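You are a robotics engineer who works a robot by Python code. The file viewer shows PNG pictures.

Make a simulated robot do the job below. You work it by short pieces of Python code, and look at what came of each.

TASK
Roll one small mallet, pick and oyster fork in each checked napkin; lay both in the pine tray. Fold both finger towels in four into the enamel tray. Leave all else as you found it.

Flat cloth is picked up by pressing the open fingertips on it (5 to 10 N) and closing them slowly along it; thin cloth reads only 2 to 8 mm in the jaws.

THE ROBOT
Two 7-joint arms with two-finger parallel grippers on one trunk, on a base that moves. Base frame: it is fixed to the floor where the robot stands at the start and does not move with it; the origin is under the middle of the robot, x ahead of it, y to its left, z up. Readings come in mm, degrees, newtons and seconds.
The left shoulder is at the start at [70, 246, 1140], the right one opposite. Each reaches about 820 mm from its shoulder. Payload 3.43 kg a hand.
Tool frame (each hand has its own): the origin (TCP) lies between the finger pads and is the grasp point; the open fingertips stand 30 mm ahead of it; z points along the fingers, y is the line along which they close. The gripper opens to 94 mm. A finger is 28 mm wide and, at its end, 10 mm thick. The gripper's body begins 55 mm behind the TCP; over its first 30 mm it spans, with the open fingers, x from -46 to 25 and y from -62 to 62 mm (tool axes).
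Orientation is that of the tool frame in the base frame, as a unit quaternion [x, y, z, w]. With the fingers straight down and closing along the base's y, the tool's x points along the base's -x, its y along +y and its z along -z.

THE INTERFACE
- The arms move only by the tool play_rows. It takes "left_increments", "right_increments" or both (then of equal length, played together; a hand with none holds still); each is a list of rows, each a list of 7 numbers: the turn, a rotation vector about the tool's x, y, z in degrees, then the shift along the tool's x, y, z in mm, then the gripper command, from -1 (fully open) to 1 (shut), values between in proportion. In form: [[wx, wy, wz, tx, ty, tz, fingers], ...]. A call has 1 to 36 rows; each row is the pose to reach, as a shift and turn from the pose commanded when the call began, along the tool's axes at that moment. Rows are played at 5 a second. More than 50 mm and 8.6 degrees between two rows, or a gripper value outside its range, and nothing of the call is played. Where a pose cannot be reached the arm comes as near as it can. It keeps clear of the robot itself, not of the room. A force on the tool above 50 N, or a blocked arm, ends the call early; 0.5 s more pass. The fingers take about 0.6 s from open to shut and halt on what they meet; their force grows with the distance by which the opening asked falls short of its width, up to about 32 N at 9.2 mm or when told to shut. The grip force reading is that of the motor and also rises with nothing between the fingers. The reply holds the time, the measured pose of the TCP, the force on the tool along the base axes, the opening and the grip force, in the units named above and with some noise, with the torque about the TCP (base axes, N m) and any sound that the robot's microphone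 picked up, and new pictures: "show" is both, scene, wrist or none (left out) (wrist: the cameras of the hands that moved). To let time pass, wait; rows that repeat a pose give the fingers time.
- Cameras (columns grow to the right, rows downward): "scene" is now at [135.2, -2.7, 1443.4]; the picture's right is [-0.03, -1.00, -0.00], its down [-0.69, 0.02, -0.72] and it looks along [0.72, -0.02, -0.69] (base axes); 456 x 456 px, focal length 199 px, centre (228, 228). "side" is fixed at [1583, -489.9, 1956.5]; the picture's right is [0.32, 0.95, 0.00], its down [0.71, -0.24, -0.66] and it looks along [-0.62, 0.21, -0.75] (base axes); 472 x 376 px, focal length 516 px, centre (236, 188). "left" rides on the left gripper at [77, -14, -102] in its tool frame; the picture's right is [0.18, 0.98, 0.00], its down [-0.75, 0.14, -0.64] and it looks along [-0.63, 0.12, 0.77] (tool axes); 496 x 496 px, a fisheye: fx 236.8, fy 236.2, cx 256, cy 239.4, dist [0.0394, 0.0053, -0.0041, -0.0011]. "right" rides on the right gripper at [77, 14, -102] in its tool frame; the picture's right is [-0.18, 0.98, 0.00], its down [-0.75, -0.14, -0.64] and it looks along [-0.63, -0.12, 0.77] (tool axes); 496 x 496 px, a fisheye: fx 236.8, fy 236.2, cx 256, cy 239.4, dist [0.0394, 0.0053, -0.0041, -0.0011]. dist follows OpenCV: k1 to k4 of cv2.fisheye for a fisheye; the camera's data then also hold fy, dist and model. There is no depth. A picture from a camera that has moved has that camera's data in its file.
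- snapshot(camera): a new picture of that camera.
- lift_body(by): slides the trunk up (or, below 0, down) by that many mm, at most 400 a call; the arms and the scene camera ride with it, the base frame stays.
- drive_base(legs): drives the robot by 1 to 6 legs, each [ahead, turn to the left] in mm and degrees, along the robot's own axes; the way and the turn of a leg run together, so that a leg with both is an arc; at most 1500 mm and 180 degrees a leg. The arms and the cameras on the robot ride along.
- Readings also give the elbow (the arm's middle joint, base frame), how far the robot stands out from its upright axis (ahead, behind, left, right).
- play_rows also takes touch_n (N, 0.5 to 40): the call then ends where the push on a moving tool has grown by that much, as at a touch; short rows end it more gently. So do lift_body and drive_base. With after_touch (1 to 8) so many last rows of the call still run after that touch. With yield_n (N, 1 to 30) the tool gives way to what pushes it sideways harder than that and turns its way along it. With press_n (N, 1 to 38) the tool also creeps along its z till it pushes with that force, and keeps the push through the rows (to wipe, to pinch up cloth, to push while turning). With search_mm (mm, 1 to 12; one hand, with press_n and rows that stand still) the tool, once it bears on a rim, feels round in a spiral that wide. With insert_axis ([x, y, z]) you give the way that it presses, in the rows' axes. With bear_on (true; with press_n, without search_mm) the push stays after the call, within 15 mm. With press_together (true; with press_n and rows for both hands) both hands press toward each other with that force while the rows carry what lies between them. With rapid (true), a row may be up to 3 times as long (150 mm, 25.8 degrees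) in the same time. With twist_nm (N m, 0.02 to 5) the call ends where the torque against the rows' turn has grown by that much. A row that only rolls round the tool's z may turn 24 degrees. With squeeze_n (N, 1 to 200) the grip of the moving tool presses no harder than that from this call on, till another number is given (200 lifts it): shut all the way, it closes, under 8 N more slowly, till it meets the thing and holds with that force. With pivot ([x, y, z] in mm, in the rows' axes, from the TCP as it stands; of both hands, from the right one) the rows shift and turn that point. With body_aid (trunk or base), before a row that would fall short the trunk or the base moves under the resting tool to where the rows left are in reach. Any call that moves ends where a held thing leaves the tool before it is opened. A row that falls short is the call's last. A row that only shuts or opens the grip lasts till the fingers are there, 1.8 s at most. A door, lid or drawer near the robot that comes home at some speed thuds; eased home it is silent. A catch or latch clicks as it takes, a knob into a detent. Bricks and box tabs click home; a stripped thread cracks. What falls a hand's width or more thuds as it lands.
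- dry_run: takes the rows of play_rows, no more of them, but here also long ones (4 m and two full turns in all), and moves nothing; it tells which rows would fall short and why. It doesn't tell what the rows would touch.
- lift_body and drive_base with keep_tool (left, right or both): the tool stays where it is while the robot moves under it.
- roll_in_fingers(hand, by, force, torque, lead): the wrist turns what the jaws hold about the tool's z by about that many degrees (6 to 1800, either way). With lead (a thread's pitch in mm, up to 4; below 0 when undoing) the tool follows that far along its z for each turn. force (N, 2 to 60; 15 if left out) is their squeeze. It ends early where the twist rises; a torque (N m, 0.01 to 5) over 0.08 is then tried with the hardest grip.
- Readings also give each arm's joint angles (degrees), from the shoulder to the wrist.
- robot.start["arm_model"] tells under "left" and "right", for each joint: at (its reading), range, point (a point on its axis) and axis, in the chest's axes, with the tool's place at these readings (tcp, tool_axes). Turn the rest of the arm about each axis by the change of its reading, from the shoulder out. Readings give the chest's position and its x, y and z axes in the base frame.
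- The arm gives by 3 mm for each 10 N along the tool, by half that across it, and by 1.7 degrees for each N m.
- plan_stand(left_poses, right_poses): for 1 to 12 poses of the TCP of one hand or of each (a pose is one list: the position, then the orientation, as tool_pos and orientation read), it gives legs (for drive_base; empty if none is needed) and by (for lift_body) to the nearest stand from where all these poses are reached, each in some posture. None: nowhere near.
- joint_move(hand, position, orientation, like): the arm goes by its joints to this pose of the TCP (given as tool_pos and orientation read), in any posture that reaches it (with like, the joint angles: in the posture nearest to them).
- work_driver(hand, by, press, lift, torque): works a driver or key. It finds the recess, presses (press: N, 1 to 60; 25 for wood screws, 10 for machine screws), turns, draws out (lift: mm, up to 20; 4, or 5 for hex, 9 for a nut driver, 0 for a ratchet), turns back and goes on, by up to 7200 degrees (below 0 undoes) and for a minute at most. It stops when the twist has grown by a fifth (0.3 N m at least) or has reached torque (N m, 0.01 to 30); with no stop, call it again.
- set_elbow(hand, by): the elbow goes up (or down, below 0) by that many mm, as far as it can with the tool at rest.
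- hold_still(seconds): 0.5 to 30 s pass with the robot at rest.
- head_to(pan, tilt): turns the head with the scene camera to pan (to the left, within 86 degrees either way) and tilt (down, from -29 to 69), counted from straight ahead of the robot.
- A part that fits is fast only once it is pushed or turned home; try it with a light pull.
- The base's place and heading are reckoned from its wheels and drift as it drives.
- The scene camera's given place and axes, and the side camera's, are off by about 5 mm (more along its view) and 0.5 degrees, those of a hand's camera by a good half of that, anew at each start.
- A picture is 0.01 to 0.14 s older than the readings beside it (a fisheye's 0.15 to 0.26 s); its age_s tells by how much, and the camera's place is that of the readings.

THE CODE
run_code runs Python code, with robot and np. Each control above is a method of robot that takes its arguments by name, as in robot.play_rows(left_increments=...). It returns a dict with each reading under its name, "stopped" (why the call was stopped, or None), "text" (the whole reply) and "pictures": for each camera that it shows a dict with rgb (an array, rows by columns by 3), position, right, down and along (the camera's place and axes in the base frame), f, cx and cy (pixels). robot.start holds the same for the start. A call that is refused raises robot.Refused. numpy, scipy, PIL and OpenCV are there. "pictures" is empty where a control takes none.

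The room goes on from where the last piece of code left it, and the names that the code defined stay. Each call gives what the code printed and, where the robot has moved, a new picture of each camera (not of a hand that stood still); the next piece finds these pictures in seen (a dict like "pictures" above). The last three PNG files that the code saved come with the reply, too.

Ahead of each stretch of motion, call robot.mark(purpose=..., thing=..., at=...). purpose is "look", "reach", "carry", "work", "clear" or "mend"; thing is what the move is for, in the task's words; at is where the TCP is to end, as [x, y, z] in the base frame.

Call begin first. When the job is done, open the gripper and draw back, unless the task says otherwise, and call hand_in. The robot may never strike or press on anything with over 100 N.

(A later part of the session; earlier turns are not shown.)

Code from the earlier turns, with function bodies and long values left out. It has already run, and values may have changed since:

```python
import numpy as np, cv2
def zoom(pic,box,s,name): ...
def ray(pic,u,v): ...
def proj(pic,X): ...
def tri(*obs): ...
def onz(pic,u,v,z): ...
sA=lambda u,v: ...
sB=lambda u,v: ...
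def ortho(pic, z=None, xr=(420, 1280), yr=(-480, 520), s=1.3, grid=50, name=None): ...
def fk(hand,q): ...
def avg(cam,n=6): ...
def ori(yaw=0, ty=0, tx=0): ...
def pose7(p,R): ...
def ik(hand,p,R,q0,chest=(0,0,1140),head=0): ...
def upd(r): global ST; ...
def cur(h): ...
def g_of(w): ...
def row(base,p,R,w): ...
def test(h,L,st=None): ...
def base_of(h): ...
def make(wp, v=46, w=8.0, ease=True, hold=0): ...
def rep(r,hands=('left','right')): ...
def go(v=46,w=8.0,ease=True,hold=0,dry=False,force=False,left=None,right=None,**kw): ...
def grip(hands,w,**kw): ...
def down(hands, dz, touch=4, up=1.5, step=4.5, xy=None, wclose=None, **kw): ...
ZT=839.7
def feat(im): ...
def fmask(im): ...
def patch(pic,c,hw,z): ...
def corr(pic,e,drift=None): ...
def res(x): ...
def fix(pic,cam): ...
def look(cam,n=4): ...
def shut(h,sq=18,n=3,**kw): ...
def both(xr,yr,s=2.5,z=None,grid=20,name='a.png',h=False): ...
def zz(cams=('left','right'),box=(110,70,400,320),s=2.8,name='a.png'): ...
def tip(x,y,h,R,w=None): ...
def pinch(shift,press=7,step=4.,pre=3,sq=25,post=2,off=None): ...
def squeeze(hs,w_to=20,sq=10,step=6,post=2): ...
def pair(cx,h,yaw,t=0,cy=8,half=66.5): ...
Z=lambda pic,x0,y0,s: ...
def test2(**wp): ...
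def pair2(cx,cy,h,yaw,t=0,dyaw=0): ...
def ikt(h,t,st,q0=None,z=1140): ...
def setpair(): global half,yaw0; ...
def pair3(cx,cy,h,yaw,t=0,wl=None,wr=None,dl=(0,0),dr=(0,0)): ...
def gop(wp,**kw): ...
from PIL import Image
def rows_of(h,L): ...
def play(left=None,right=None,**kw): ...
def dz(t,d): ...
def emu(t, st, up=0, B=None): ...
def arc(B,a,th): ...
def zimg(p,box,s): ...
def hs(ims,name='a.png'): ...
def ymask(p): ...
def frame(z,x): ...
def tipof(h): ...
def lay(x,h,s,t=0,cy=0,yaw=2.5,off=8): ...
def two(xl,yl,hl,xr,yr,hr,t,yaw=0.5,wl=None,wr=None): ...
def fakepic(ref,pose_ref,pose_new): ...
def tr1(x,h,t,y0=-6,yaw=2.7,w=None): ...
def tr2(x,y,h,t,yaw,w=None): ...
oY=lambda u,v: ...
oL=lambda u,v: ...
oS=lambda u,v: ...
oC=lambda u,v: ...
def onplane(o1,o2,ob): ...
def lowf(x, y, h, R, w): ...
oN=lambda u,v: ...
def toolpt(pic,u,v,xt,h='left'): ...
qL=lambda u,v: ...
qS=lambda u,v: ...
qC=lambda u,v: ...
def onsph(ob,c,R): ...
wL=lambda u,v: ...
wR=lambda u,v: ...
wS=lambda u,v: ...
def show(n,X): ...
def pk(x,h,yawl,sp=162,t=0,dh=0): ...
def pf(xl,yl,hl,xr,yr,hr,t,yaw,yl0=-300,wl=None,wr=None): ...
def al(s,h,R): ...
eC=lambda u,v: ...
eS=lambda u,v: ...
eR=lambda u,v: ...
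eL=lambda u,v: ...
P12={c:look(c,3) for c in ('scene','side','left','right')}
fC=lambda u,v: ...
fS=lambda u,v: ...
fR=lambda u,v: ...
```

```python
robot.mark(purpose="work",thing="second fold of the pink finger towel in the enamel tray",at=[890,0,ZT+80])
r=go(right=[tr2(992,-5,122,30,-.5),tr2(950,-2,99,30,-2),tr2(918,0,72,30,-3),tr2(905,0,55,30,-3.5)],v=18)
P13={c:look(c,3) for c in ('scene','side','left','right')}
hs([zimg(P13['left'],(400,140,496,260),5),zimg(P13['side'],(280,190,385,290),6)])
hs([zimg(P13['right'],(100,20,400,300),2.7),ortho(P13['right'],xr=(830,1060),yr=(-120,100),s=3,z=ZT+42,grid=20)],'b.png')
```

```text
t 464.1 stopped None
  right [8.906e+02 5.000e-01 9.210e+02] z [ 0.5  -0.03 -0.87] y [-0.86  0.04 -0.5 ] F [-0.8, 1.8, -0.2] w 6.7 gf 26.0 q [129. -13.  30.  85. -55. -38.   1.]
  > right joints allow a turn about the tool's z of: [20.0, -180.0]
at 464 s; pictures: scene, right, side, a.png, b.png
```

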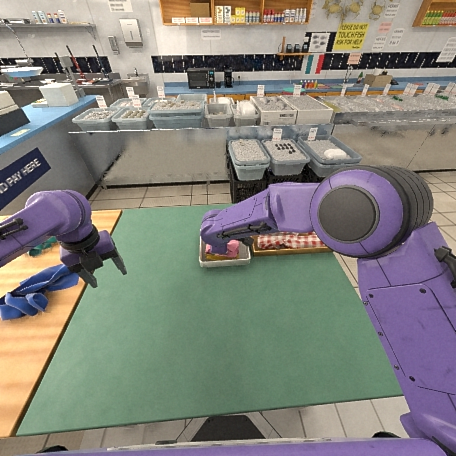

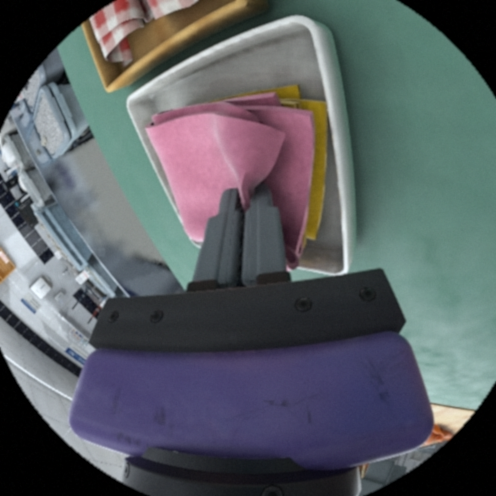

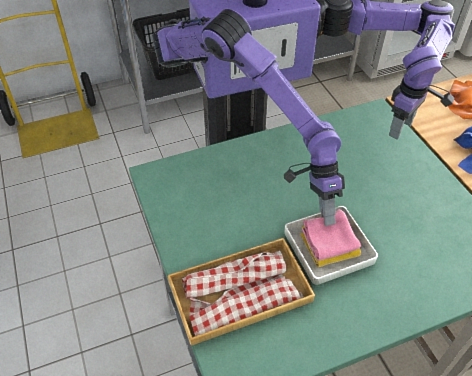

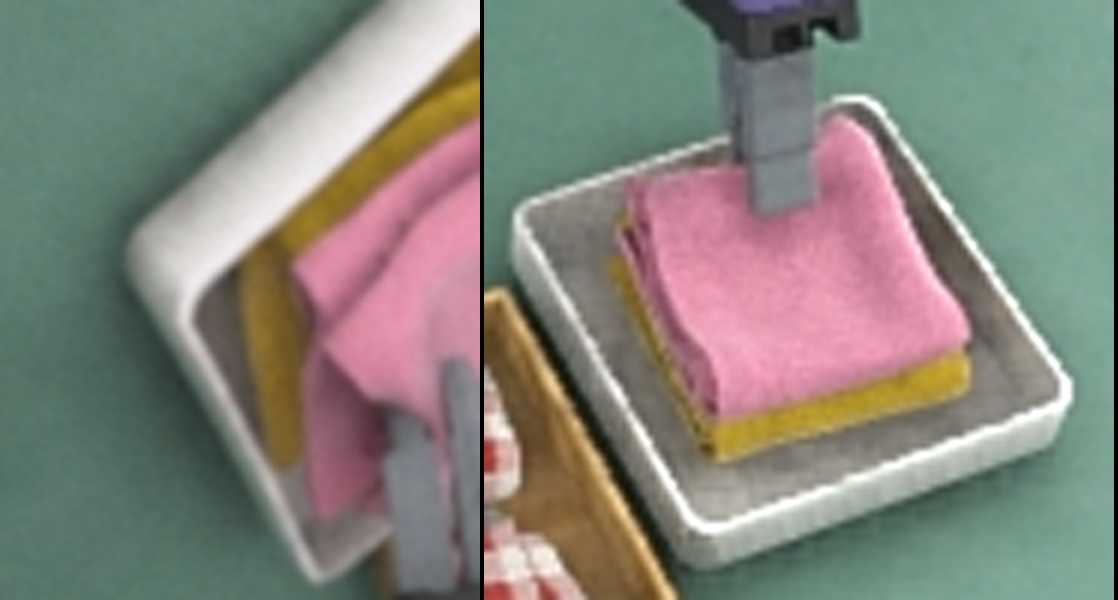

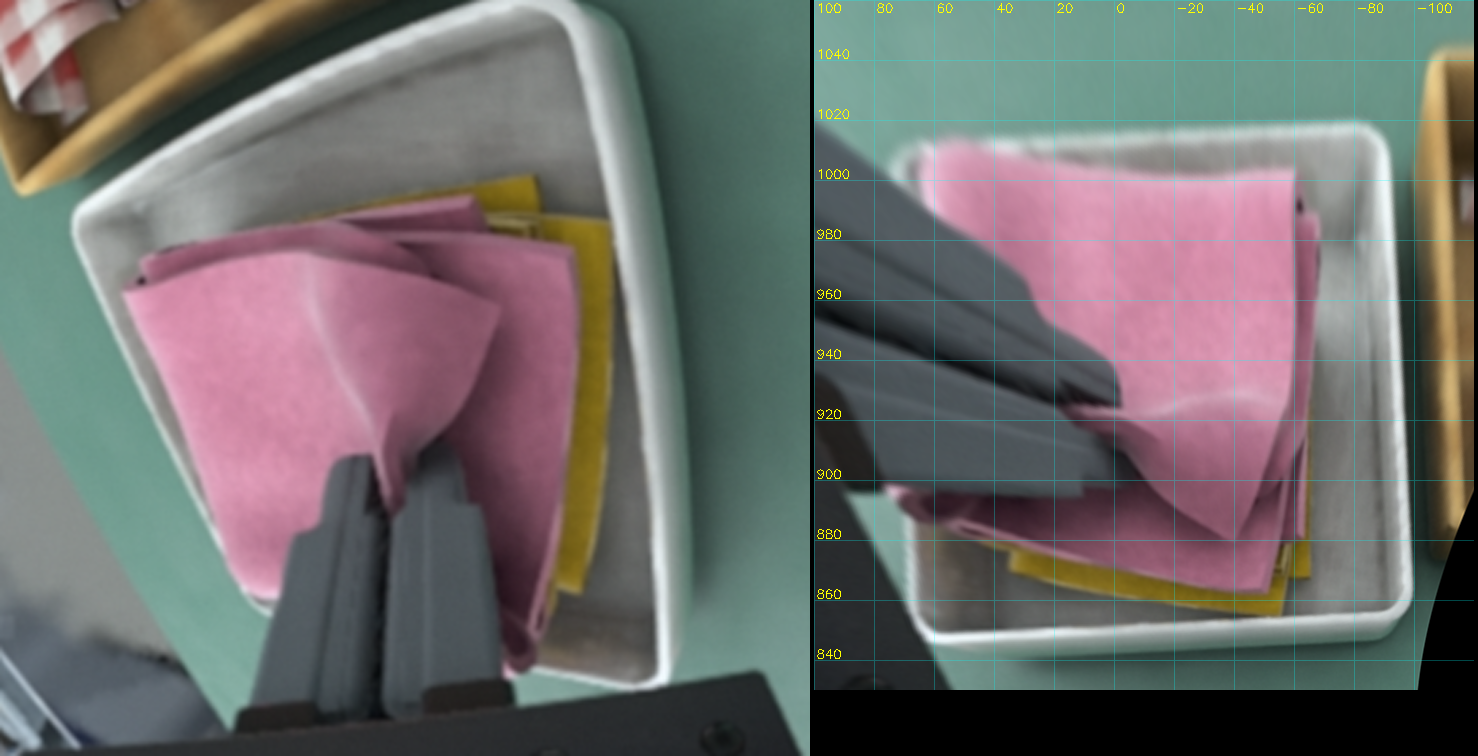

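```python
robot.mark(purpose="clear",thing="pink finger towel",at=[842,0,ZT+160])
pr,Rr=cur('right')
r=play(right=[(pr+[-2,-1,1],Rr,14),(pr+[-3,-1,4],Rr,21),(pr+[-8,-1,10],Rr,24),(pr+[-18,-1,21],Rr,26),(pr+[-30,-1,38],Rr,28),(pr+[-42,-3,60],Rr,30),(pr+[-48,-6,78],Rr,30)],squeeze_n=200)
P14={c:look(c,4) for c in ('scene','side','left','right')}
hs([zimg(P14['left'],(400,140,496,260),5),zimg(P14['side'],(280,190,385,290),6)])
hs([zimg(P14['right'],(120,40,340,260),3.4),ortho(P14['right'],xr=(830,1060),yr=(-120,100),s=3,z=ZT+46,grid=20)],'b.png')
```

```text
t 466.1 stopped None
  right [842.4  -5.5 998.1] z [ 0.5  -0.03 -0.86] y [-0.86  0.05 -0.5 ] F [-1.0, 1.3, -0.6] w 30.7 gf 0.1 q [145.  -8.  36.  98. -48. -42.   2.]
  > right joints allow a turn about the tool's z of: [40.0, -190.0]
at 466 s; pictures: scene, right, side, a.png, b.png
```

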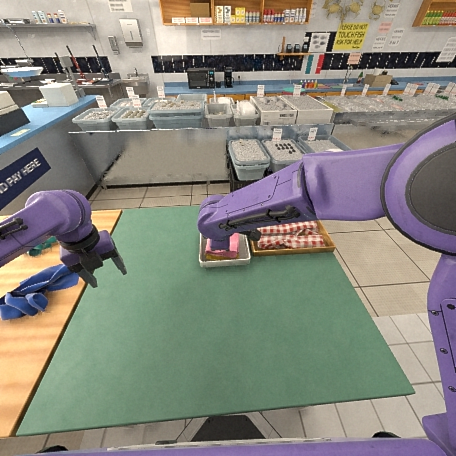

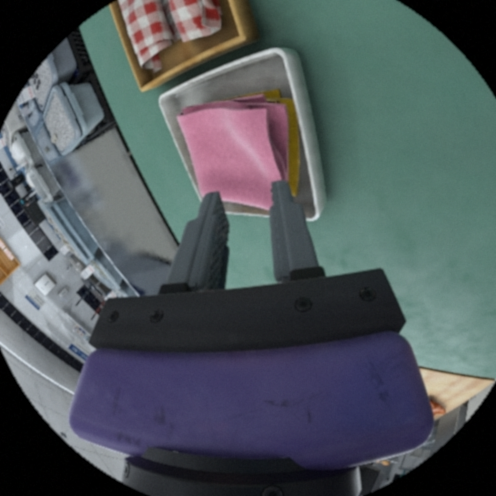

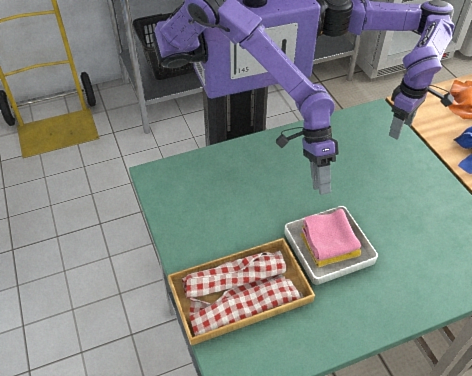

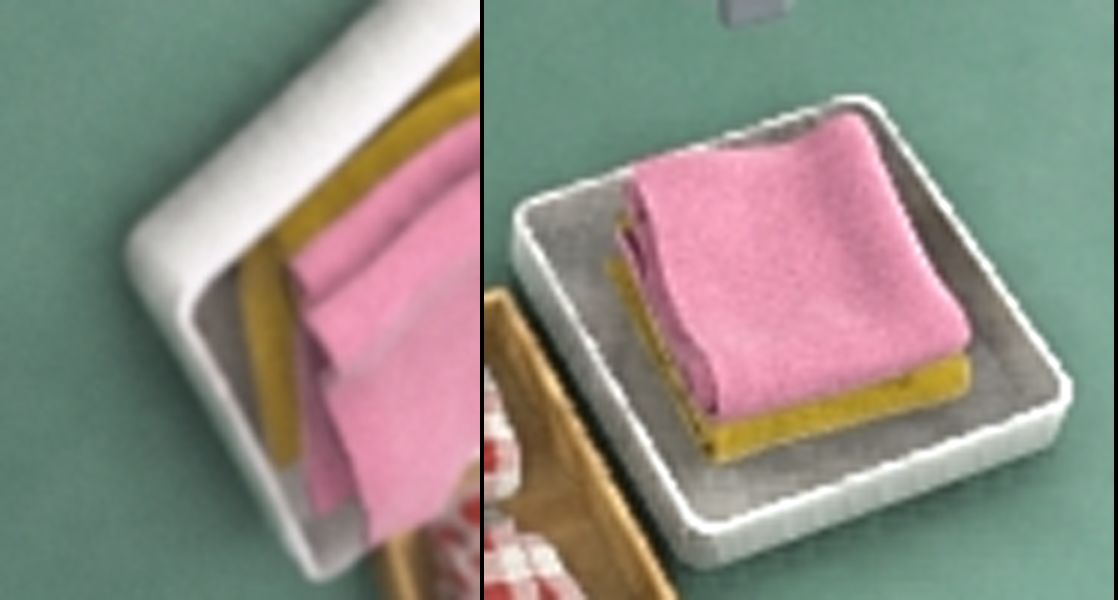

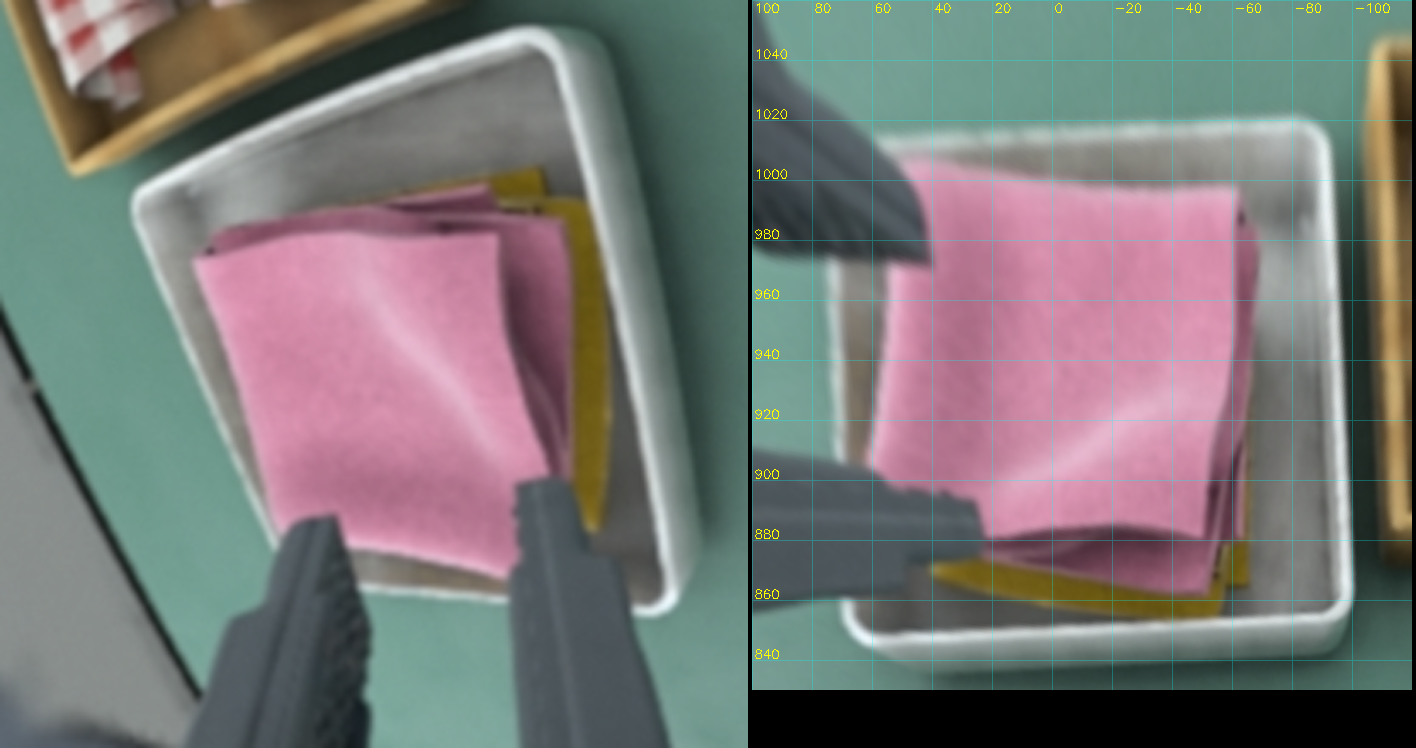

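```python
p=look('right',10);s=look('side',10)
def enh(im,g=0.7): return np.uint8(255*(im/255.)**g)
hs([enh(zimg(p,(215,80,310,200),8)),enh(zimg(s,(292,205,345,272),14))])
hs([enh(zimg(P13['right'],(195,80,325,200),8))],'b.png')
```

```text
at 466 s; pictures: a.png, b.png
```

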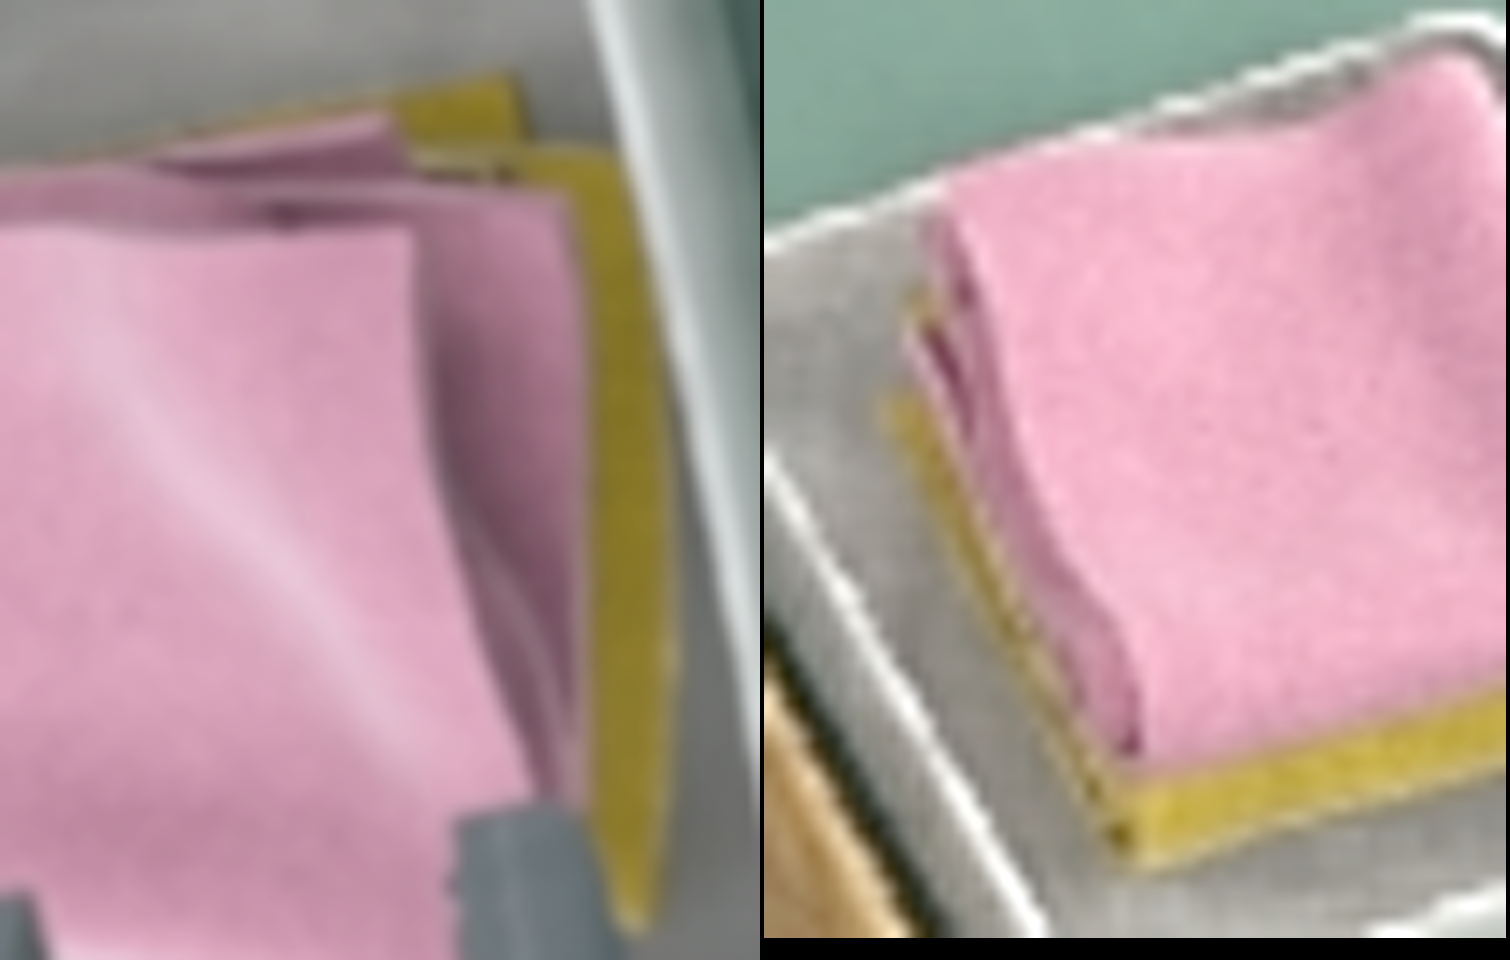

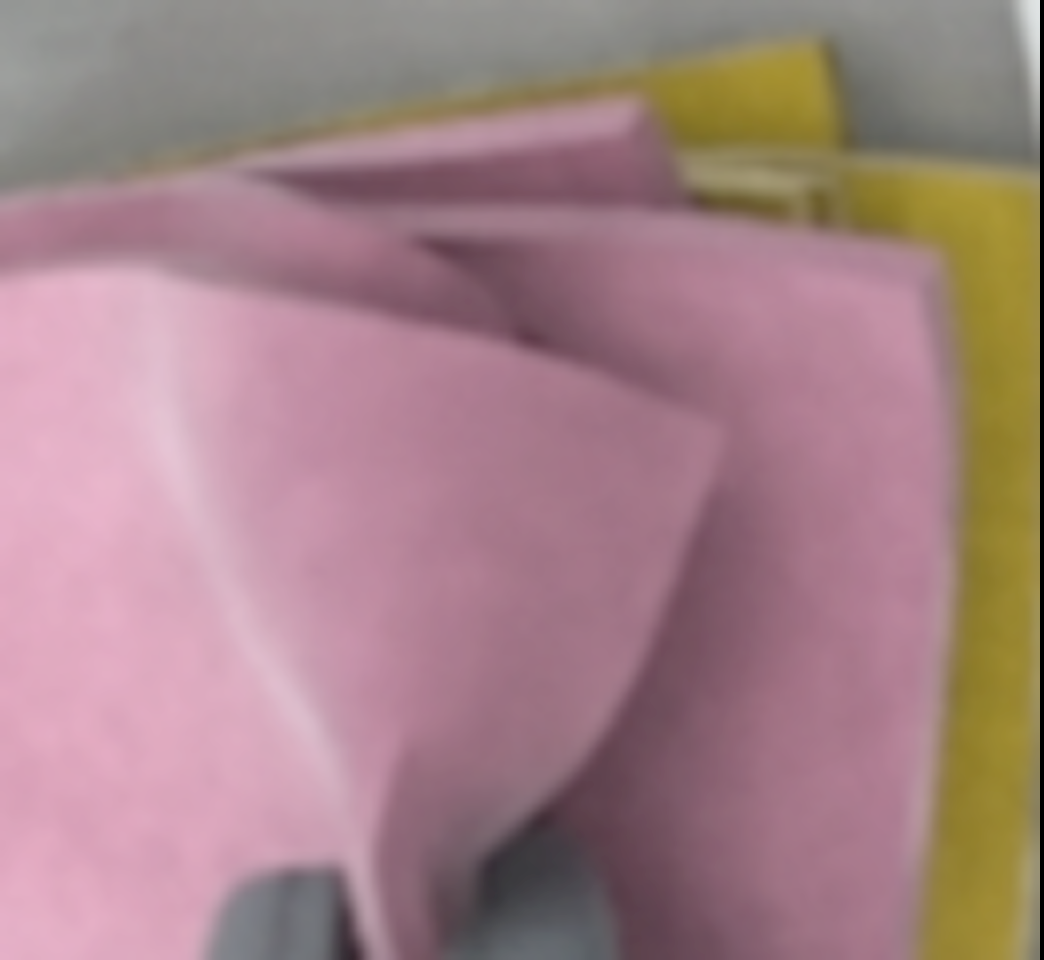

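```python
robot.mark(purpose="mend",thing="tucked corner of the pink finger towel",at=[825,5,ZT+95])
RU=ori(90,68)
r=go(right=[tip(848,0,112,ori(88,50),42),lowf(846,5,62,RU,50)],v=30,w=7)
P15={c:look(c,6) for c in ('scene','side','left','right')}
hs([enh(zimg(P15['right'],(130,40,330,260),4.5)),enh(zimg(P15['left'],(410,150,496,250),6))])
```

```text
t 468.4 stopped None
  right [827.5   5.4 937.3] z [ 0.93  0.01 -0.38] y [-0.38  0.   -0.93] F [-1.0, 2.3, -0.2] w 50.2 gf 0.1 q [ 128.  -13.   38.  111. -115.  -78.   81.]
  > right joints allow a turn about the tool's z of: [150.0, -20.0]
at 468 s; pictures: scene, right, side, a.png
```

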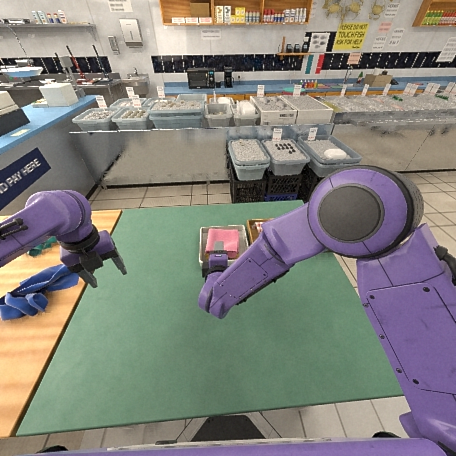

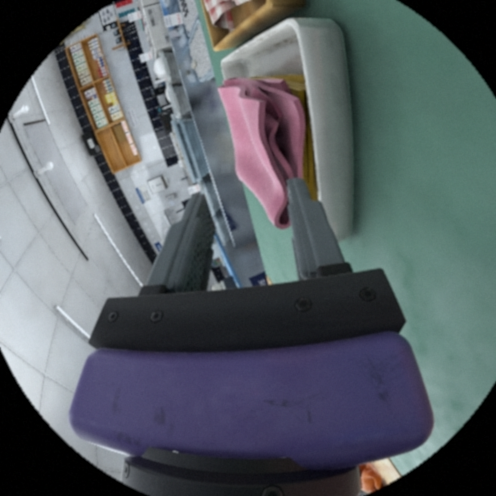

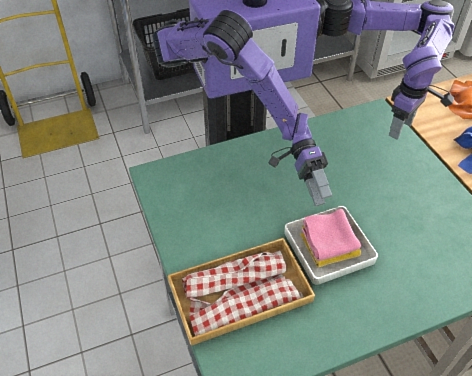

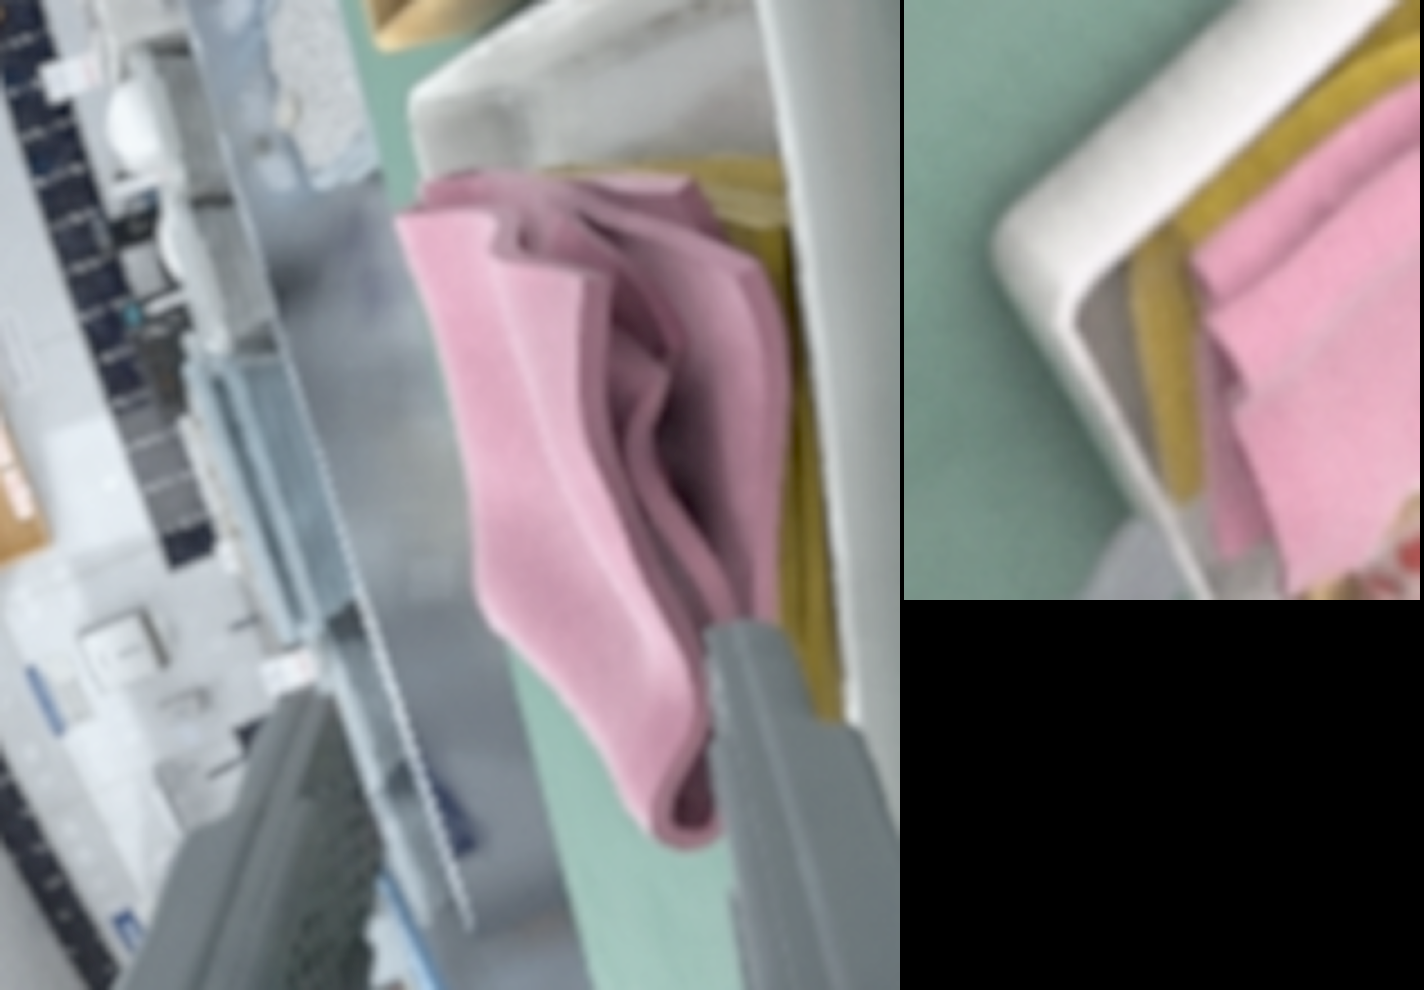

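```python
gN=lambda u,v:(P15['right'],130+u/4.5-.5,40+v/4.5-.5)
gO=lambda u,v:(P14['right'],215+u/8-.5,80+v/8-.5)
def hh(X): X=np.array(X[0] if isinstance(X,tuple) else X);return (X-[0,0,ZT]).round(1)
for nm,a,b in (('4th corner',gN(598,275),gO(412,235)),('2nd corner',gN(750,265),gO(562,200)),('1st corner',gN(690,182),gO(392,120))):
    X=tri(a,b);print(nm,hh(X),X[1])
print('3rd near edge')
for uv in ((665,385),(640,430),(645,470),(680,535),(715,595)):
    print(uv,hh(onplane(gO(470,520),gO(545,670),gN(*uv))))
print('2nd near edge')
for uv in ((772,340),(775,450),(765,580)):
    print(uv,hh(onplane(gO(585,300),gO(580,700),gN(*uv))))
print('4th near edge')
for uv in ((597,380),(615,480),(670,600)):
    print(uv,hh(onplane(gO(425,380),gO(490,680),gN(*uv))))
for h_ in (34,38,42): print('3rd tip on h',h_,onz(*gN(680,355),ZT+h_).round(1))
print('3rd side edge',[hh(onplane(gO(130,172),gO(270,205),gN(*uv))) for uv in ((560,205),(600,240),(640,285),(675,340))])
Image.fromarray(np.rot90(enh(zimg(P15['right'],(210,60,320,240),7)),-1).copy()).save('a.png')
```

```text
4th corner [873.8 -51.5  58.2] [0.1, 0.1]
2nd corner [865.6 -50.   38.5] [0.2, 0.2]
1st corner [886.1 -61.6  35. ] [0.2, 0.2]
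3rd near edge
(665, 385) [886.7 -29.7  44.6]
(640, 430) [879.6 -25.5  53.4]
(645, 470) [876.9 -19.8  54.8]
(680, 535) [875.8  -7.9  51.1]
(715, 595) [875.2   4.2  46.5]
2nd near edge
(772, 340) [866.4 -37.9  35.9]
(775, 450) [870.7 -19.4  35. ]
(765, 580) [874.7   4.2  37. ]
4th near edge
(597, 380) [874.6 -36.3  60.9]
(615, 480) [874.6 -20.4  60.9]
(670, 600) [879.3   4.5  53. ]
3rd tip on h 34 [901.2 -30.5 873.7]
3rd tip on h 38 [893.  -32.5 877.7]
3rd tip on h 42 [884.9 -34.4 881.7]
3rd side edge [array([907.1, -60.3,  48.6]), array([892.1, -54.5,  49.1]), array([875.1, -48.6,  51.5]), array([857.3, -43.2,  56. ])]
at 468 s; pictures: a.png
```

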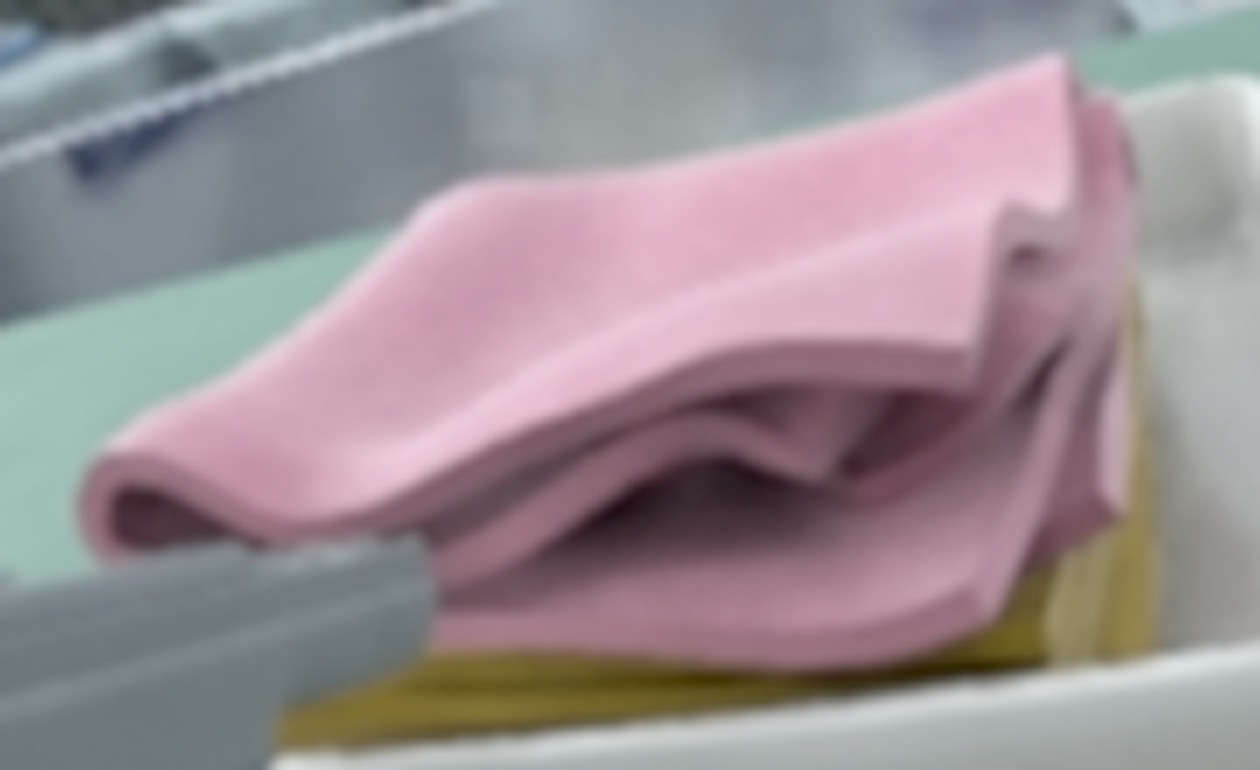

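```python
pr=look('right',6); ps=look('side',6); pc=look('scene',6); pl=look('left',4)
print(cur('right'),cur('left'))
Image.fromarray(cv2.resize(pr['rgb'],None,fx=2,fy=2,interpolation=cv2.INTER_CUBIC)).save('a.png')
u=proj(ps,[930,0,ZT+50]);print(u)
u2=proj(pc,[930,0,ZT+50]);print(u2)
x,y=int(u[0]),int(u[1]);x2,y2=int(u2[0]),int(u2[1])
hs([zimg(ps,(x-60,y-55,x+60,y+55),5),zimg(pc,(x2-45,y2-40,x2+45,y2+40),6)],'b.png')
for P in [(888,-32,ZT+40),(876,-8,ZT+51),(874,-51.5,ZT+58),(866,-50,ZT+38.5)]: print(P,proj(pr,P)*2)
```

```text
(array([827.5,   5.4, 937.3]), array([[ 0.00394338, -0.37773475,  0.92590545],
       [-0.99997501,  0.00394338,  0.00586759],
       [-0.00586759, -0.92590545, -0.37770976]])) (array([ 729.9,  289.6, 1010.6]), array([[ 0.86366138,  0.50405764, -0.00386251],
       [ 0.50405764, -0.86366939, -0.00104468],
       [-0.00386251, -0.00104468, -0.99999199]]))
[330.43919034 231.85337981]
[220.74439326 241.32163044]
(888, -32, 879.7) [563.02218376 240.82353004]
(876, -8, 890.7) [561.03536276 316.2528305 ]
(874, -51.5, 897.7) [524.96209966 201.18237143]
(866, -50, 878.2) [591.51921444 195.89875776]
at 468 s; pictures: a.png, b.png
```

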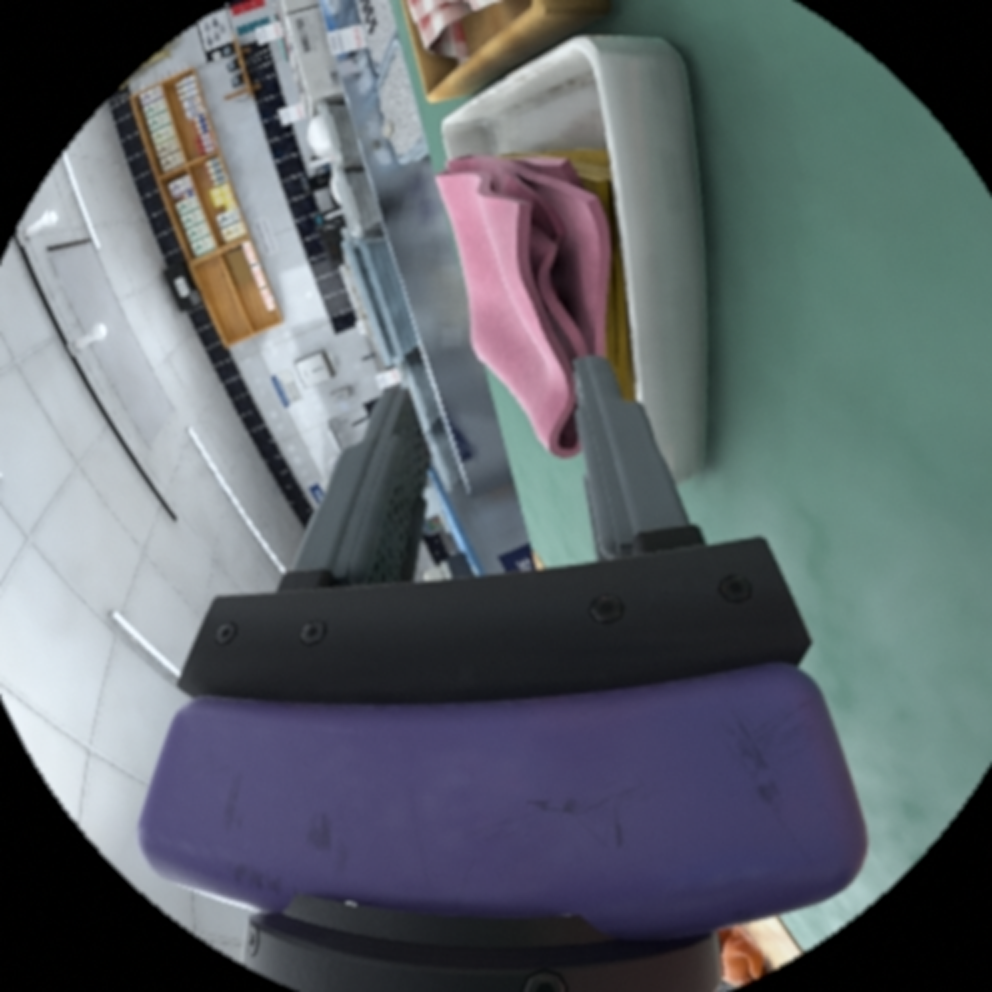

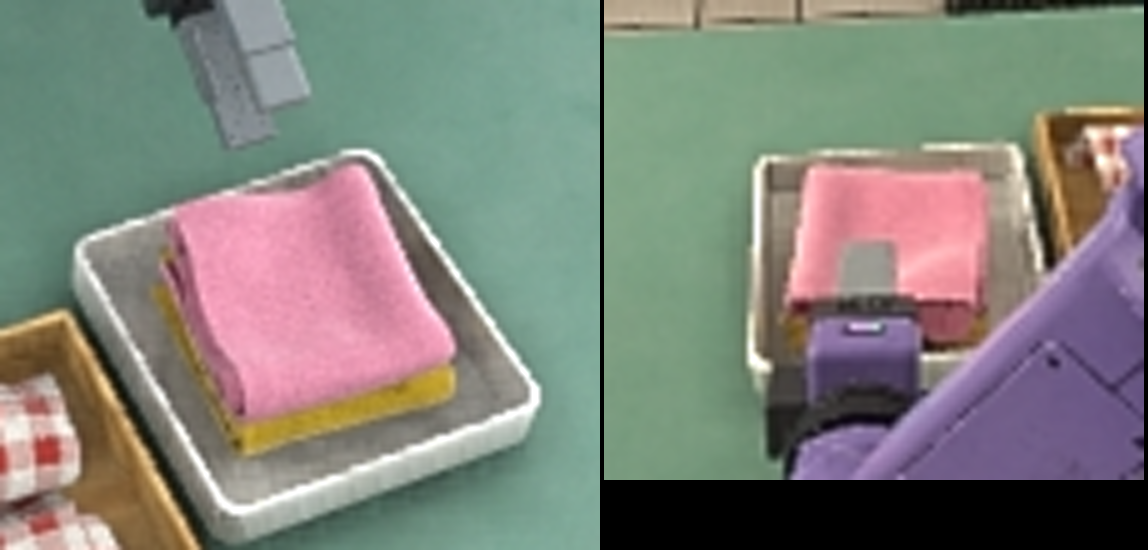

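```python
pr=look('right',10)
im=zimg(pr,(205,60,335,240),6)
im=np.rot90(im,-1)
Image.fromarray(enh(im) if 'enh' in globals() else im).save('a.png')
```

```text
at 468 s; pictures: a.png
```

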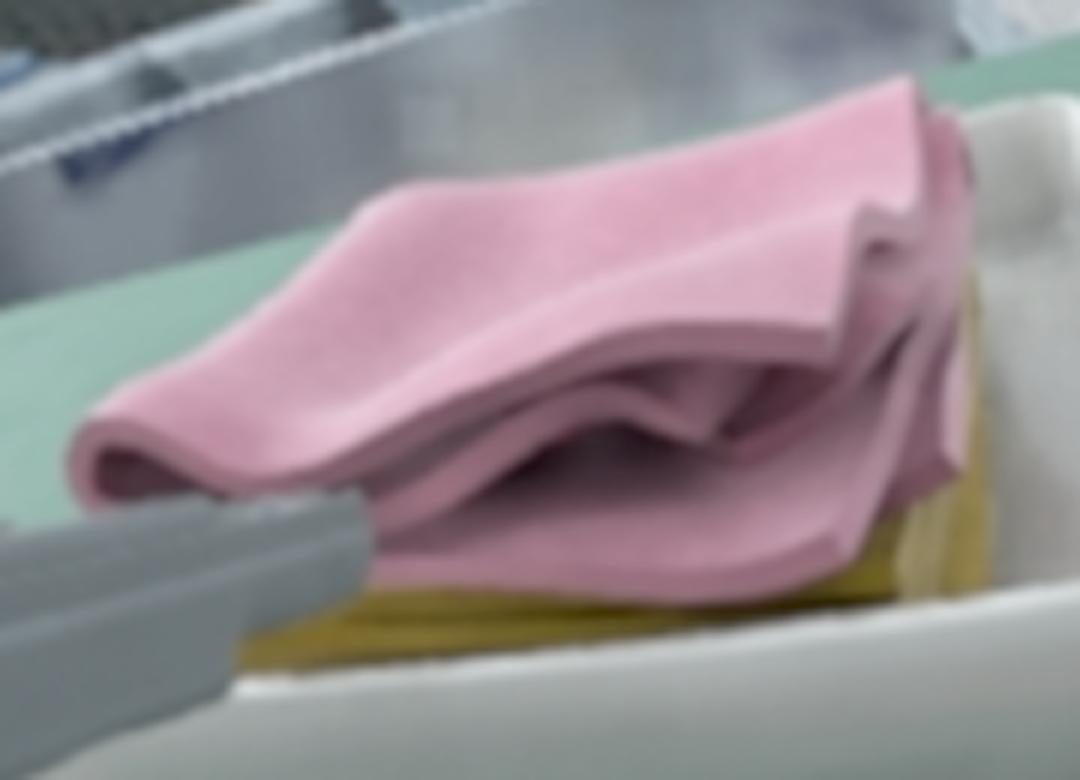

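```python
e=lowf(896,-14,68,RU,50)
robot.mark(purpose="mend",thing="pink finger towel: curled inner corner",at=[float(v) for v in e[0].round()])
r=go(right=[lowf(864,-12,47.5,RU,50),lowf(891,-12,46,RU,50)],v=10,touch_n=6)
pr=look('right',6)
im=np.rot90(zimg(pr,(185,50,335,250),5),-1)
Image.fromarray(enh(im)).save('a.png')
```

```text
t 471.4 stopped None
  right [872.4 -12.9 919.3] z [ 0.93 -0.01 -0.37] y [-0.37 -0.   -0.93] F [-0.6, -0.1, -0.1] w 50.2 gf 0.1 q [ 122.  -10.   34.  104. -122.  -75.   76.]
  > right joints allow a turn about the tool's z of: [150.0, -40.0]
at 471 s; pictures: scene, right, side, a.png
```

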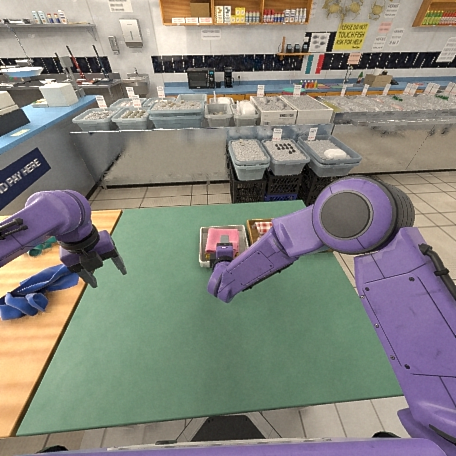

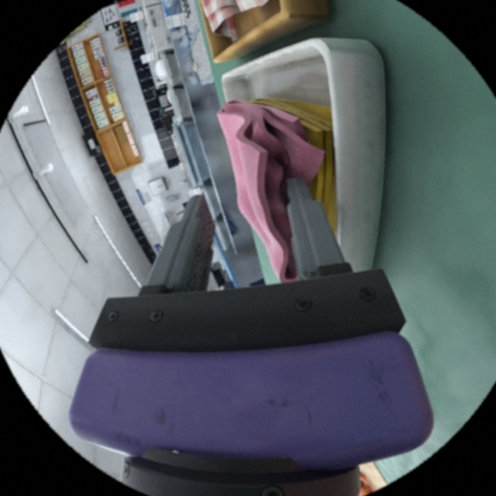

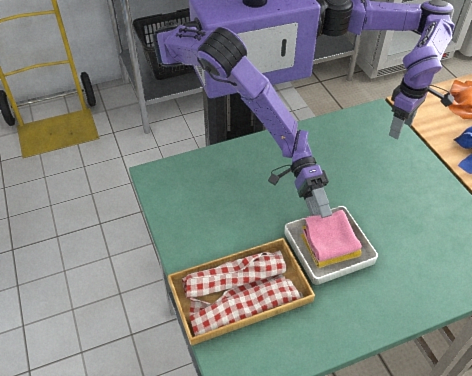

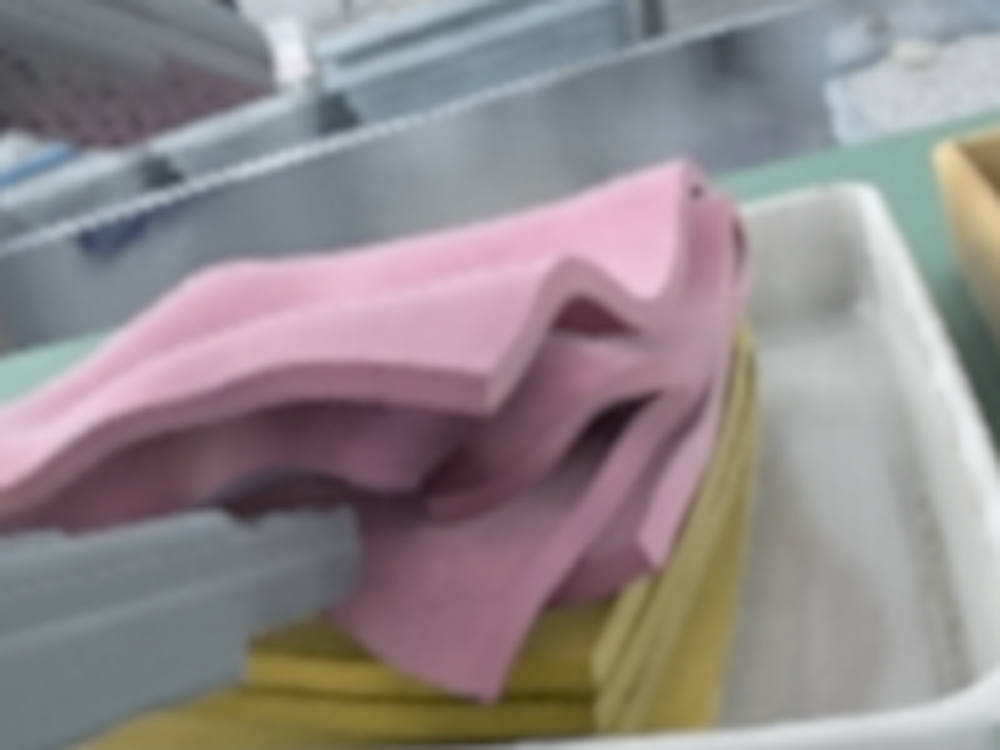

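```python
pr0=pr
pr=look('right',12); ps=look('side',8); pc=look('scene',8); pl=look('left',8)
im=np.rot90(zimg(pr,(215,90,345,300),6),-1)
Image.fromarray(enh(im,0.55)).save('a.png')
u=proj(ps,[930,0,ZT+50]);u2=proj(pc,[930,0,ZT+50]);u3=proj(pl,[900,0,ZT+50]);print(u3)
x,y=int(u[0]),int(u[1]);x2,y2=int(u2[0]),int(u2[1])
hs([zimg(ps,(x-50,y-50,x+50,y+45),6),zimg(pc,(x2-35,y2-30,x2+35,y2+40),8)],'b.png')
x3,y3=int(u3[0]),int(u3[1])
Image.fromarray(enh(zimg(pl,(max(0,x3-70),max(0,y3-60),x3+70,y3+60),7))).save('c.png')
```

```text
[477.82396167 214.73152764]
at 471 s; pictures: a.png, b.png, c.png
```

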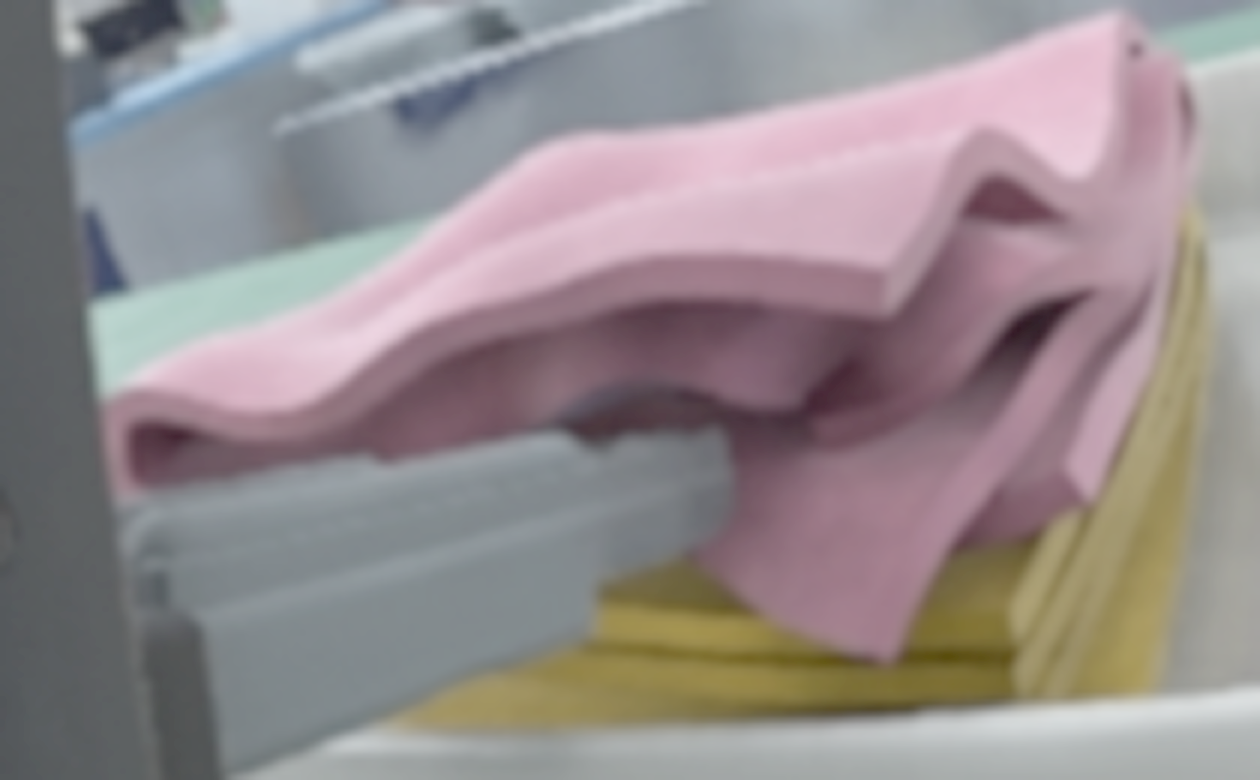

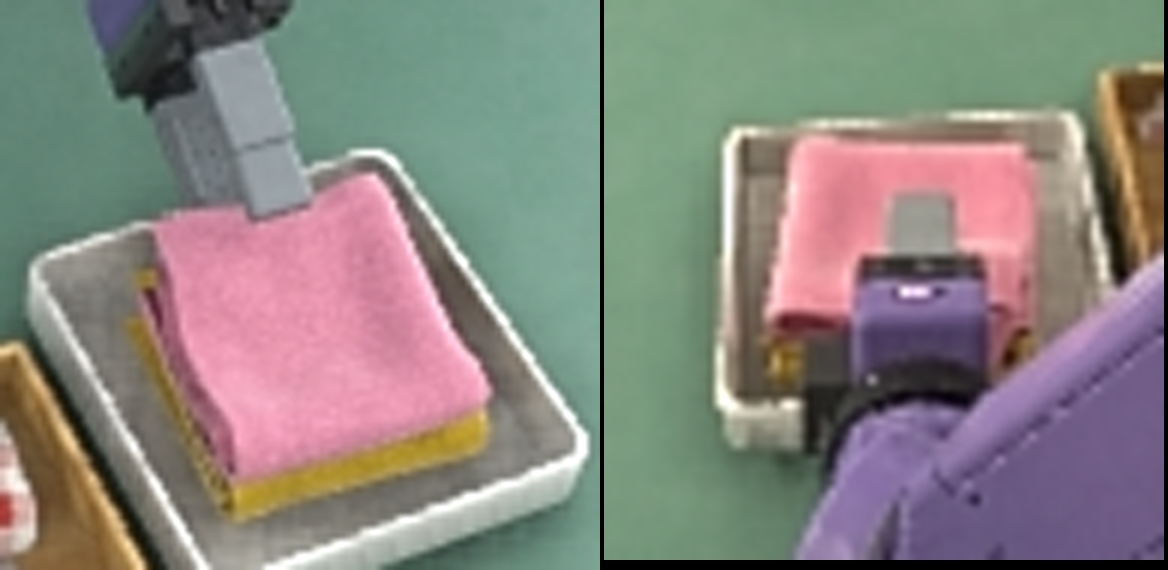

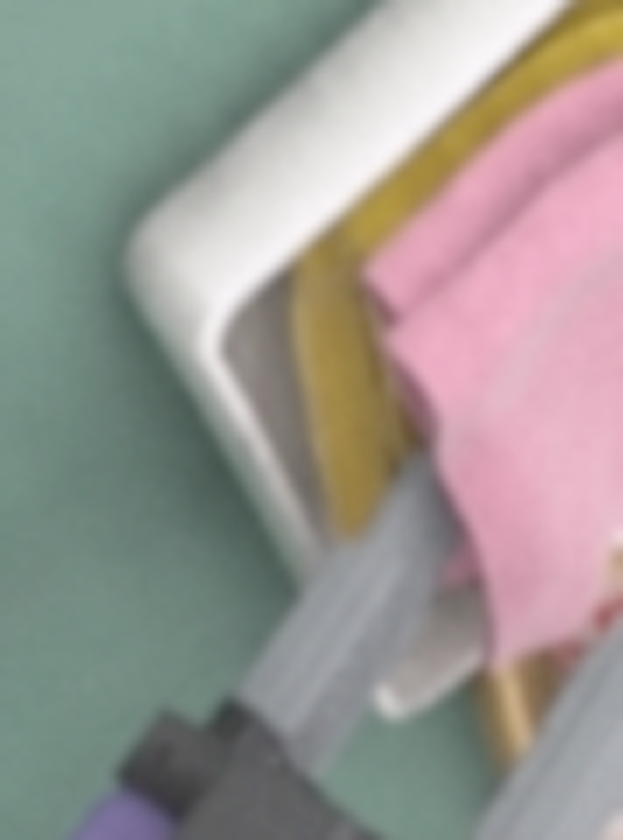

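```python
def ov(pic,box,s,pts,rot=-1,g=0.55):
    im=enh(zimg(pic,box,s),g).copy()
    H,Wd=im.shape[:2]
    im=np.ascontiguousarray(np.rot90(im,rot))
    for i,P in enumerate(pts):
        u=proj(pic,[P[0],P[1],ZT+P[2]]);a=(u[0]-box[0]+.5)*s-.5;b=(u[1]-box[1]+.5)*s-.5
        if rot==-1: a,b=H-1-b,a
        cv2.circle(im,(int(a),int(b)),4,(0,255,0),-1);cv2.putText(im,str(i),(int(a)+5,int(b)-5),0,0.6,(0,0,255),2)
    return im
def unz(box,s,a,b):
    H=(box[3]-box[1])*s
    aa,bb=b,H-1-a
    return (aa+.5)/s-.5+box[0],(bb+.5)/s-.5+box[1]
pts=[(875,4,46.5),(876,-8,51),(877,-20,55),(880,-25,53),(887,-30,45),(874,-51.5,58),(866,-50,38.5),(886,-62,35),(891,-27,46),(891,1,46),(887,-27,36.7)]
box=(215,90,345,300)
Image.fromarray(ov(pr,box,6,pts)).save('a.png')
Image.fromarray(ov(pl,(407,154,496,274),7,pts,0,0.7)).save('b.png')
```

```text
at 471 s; pictures: a.png, b.png
```

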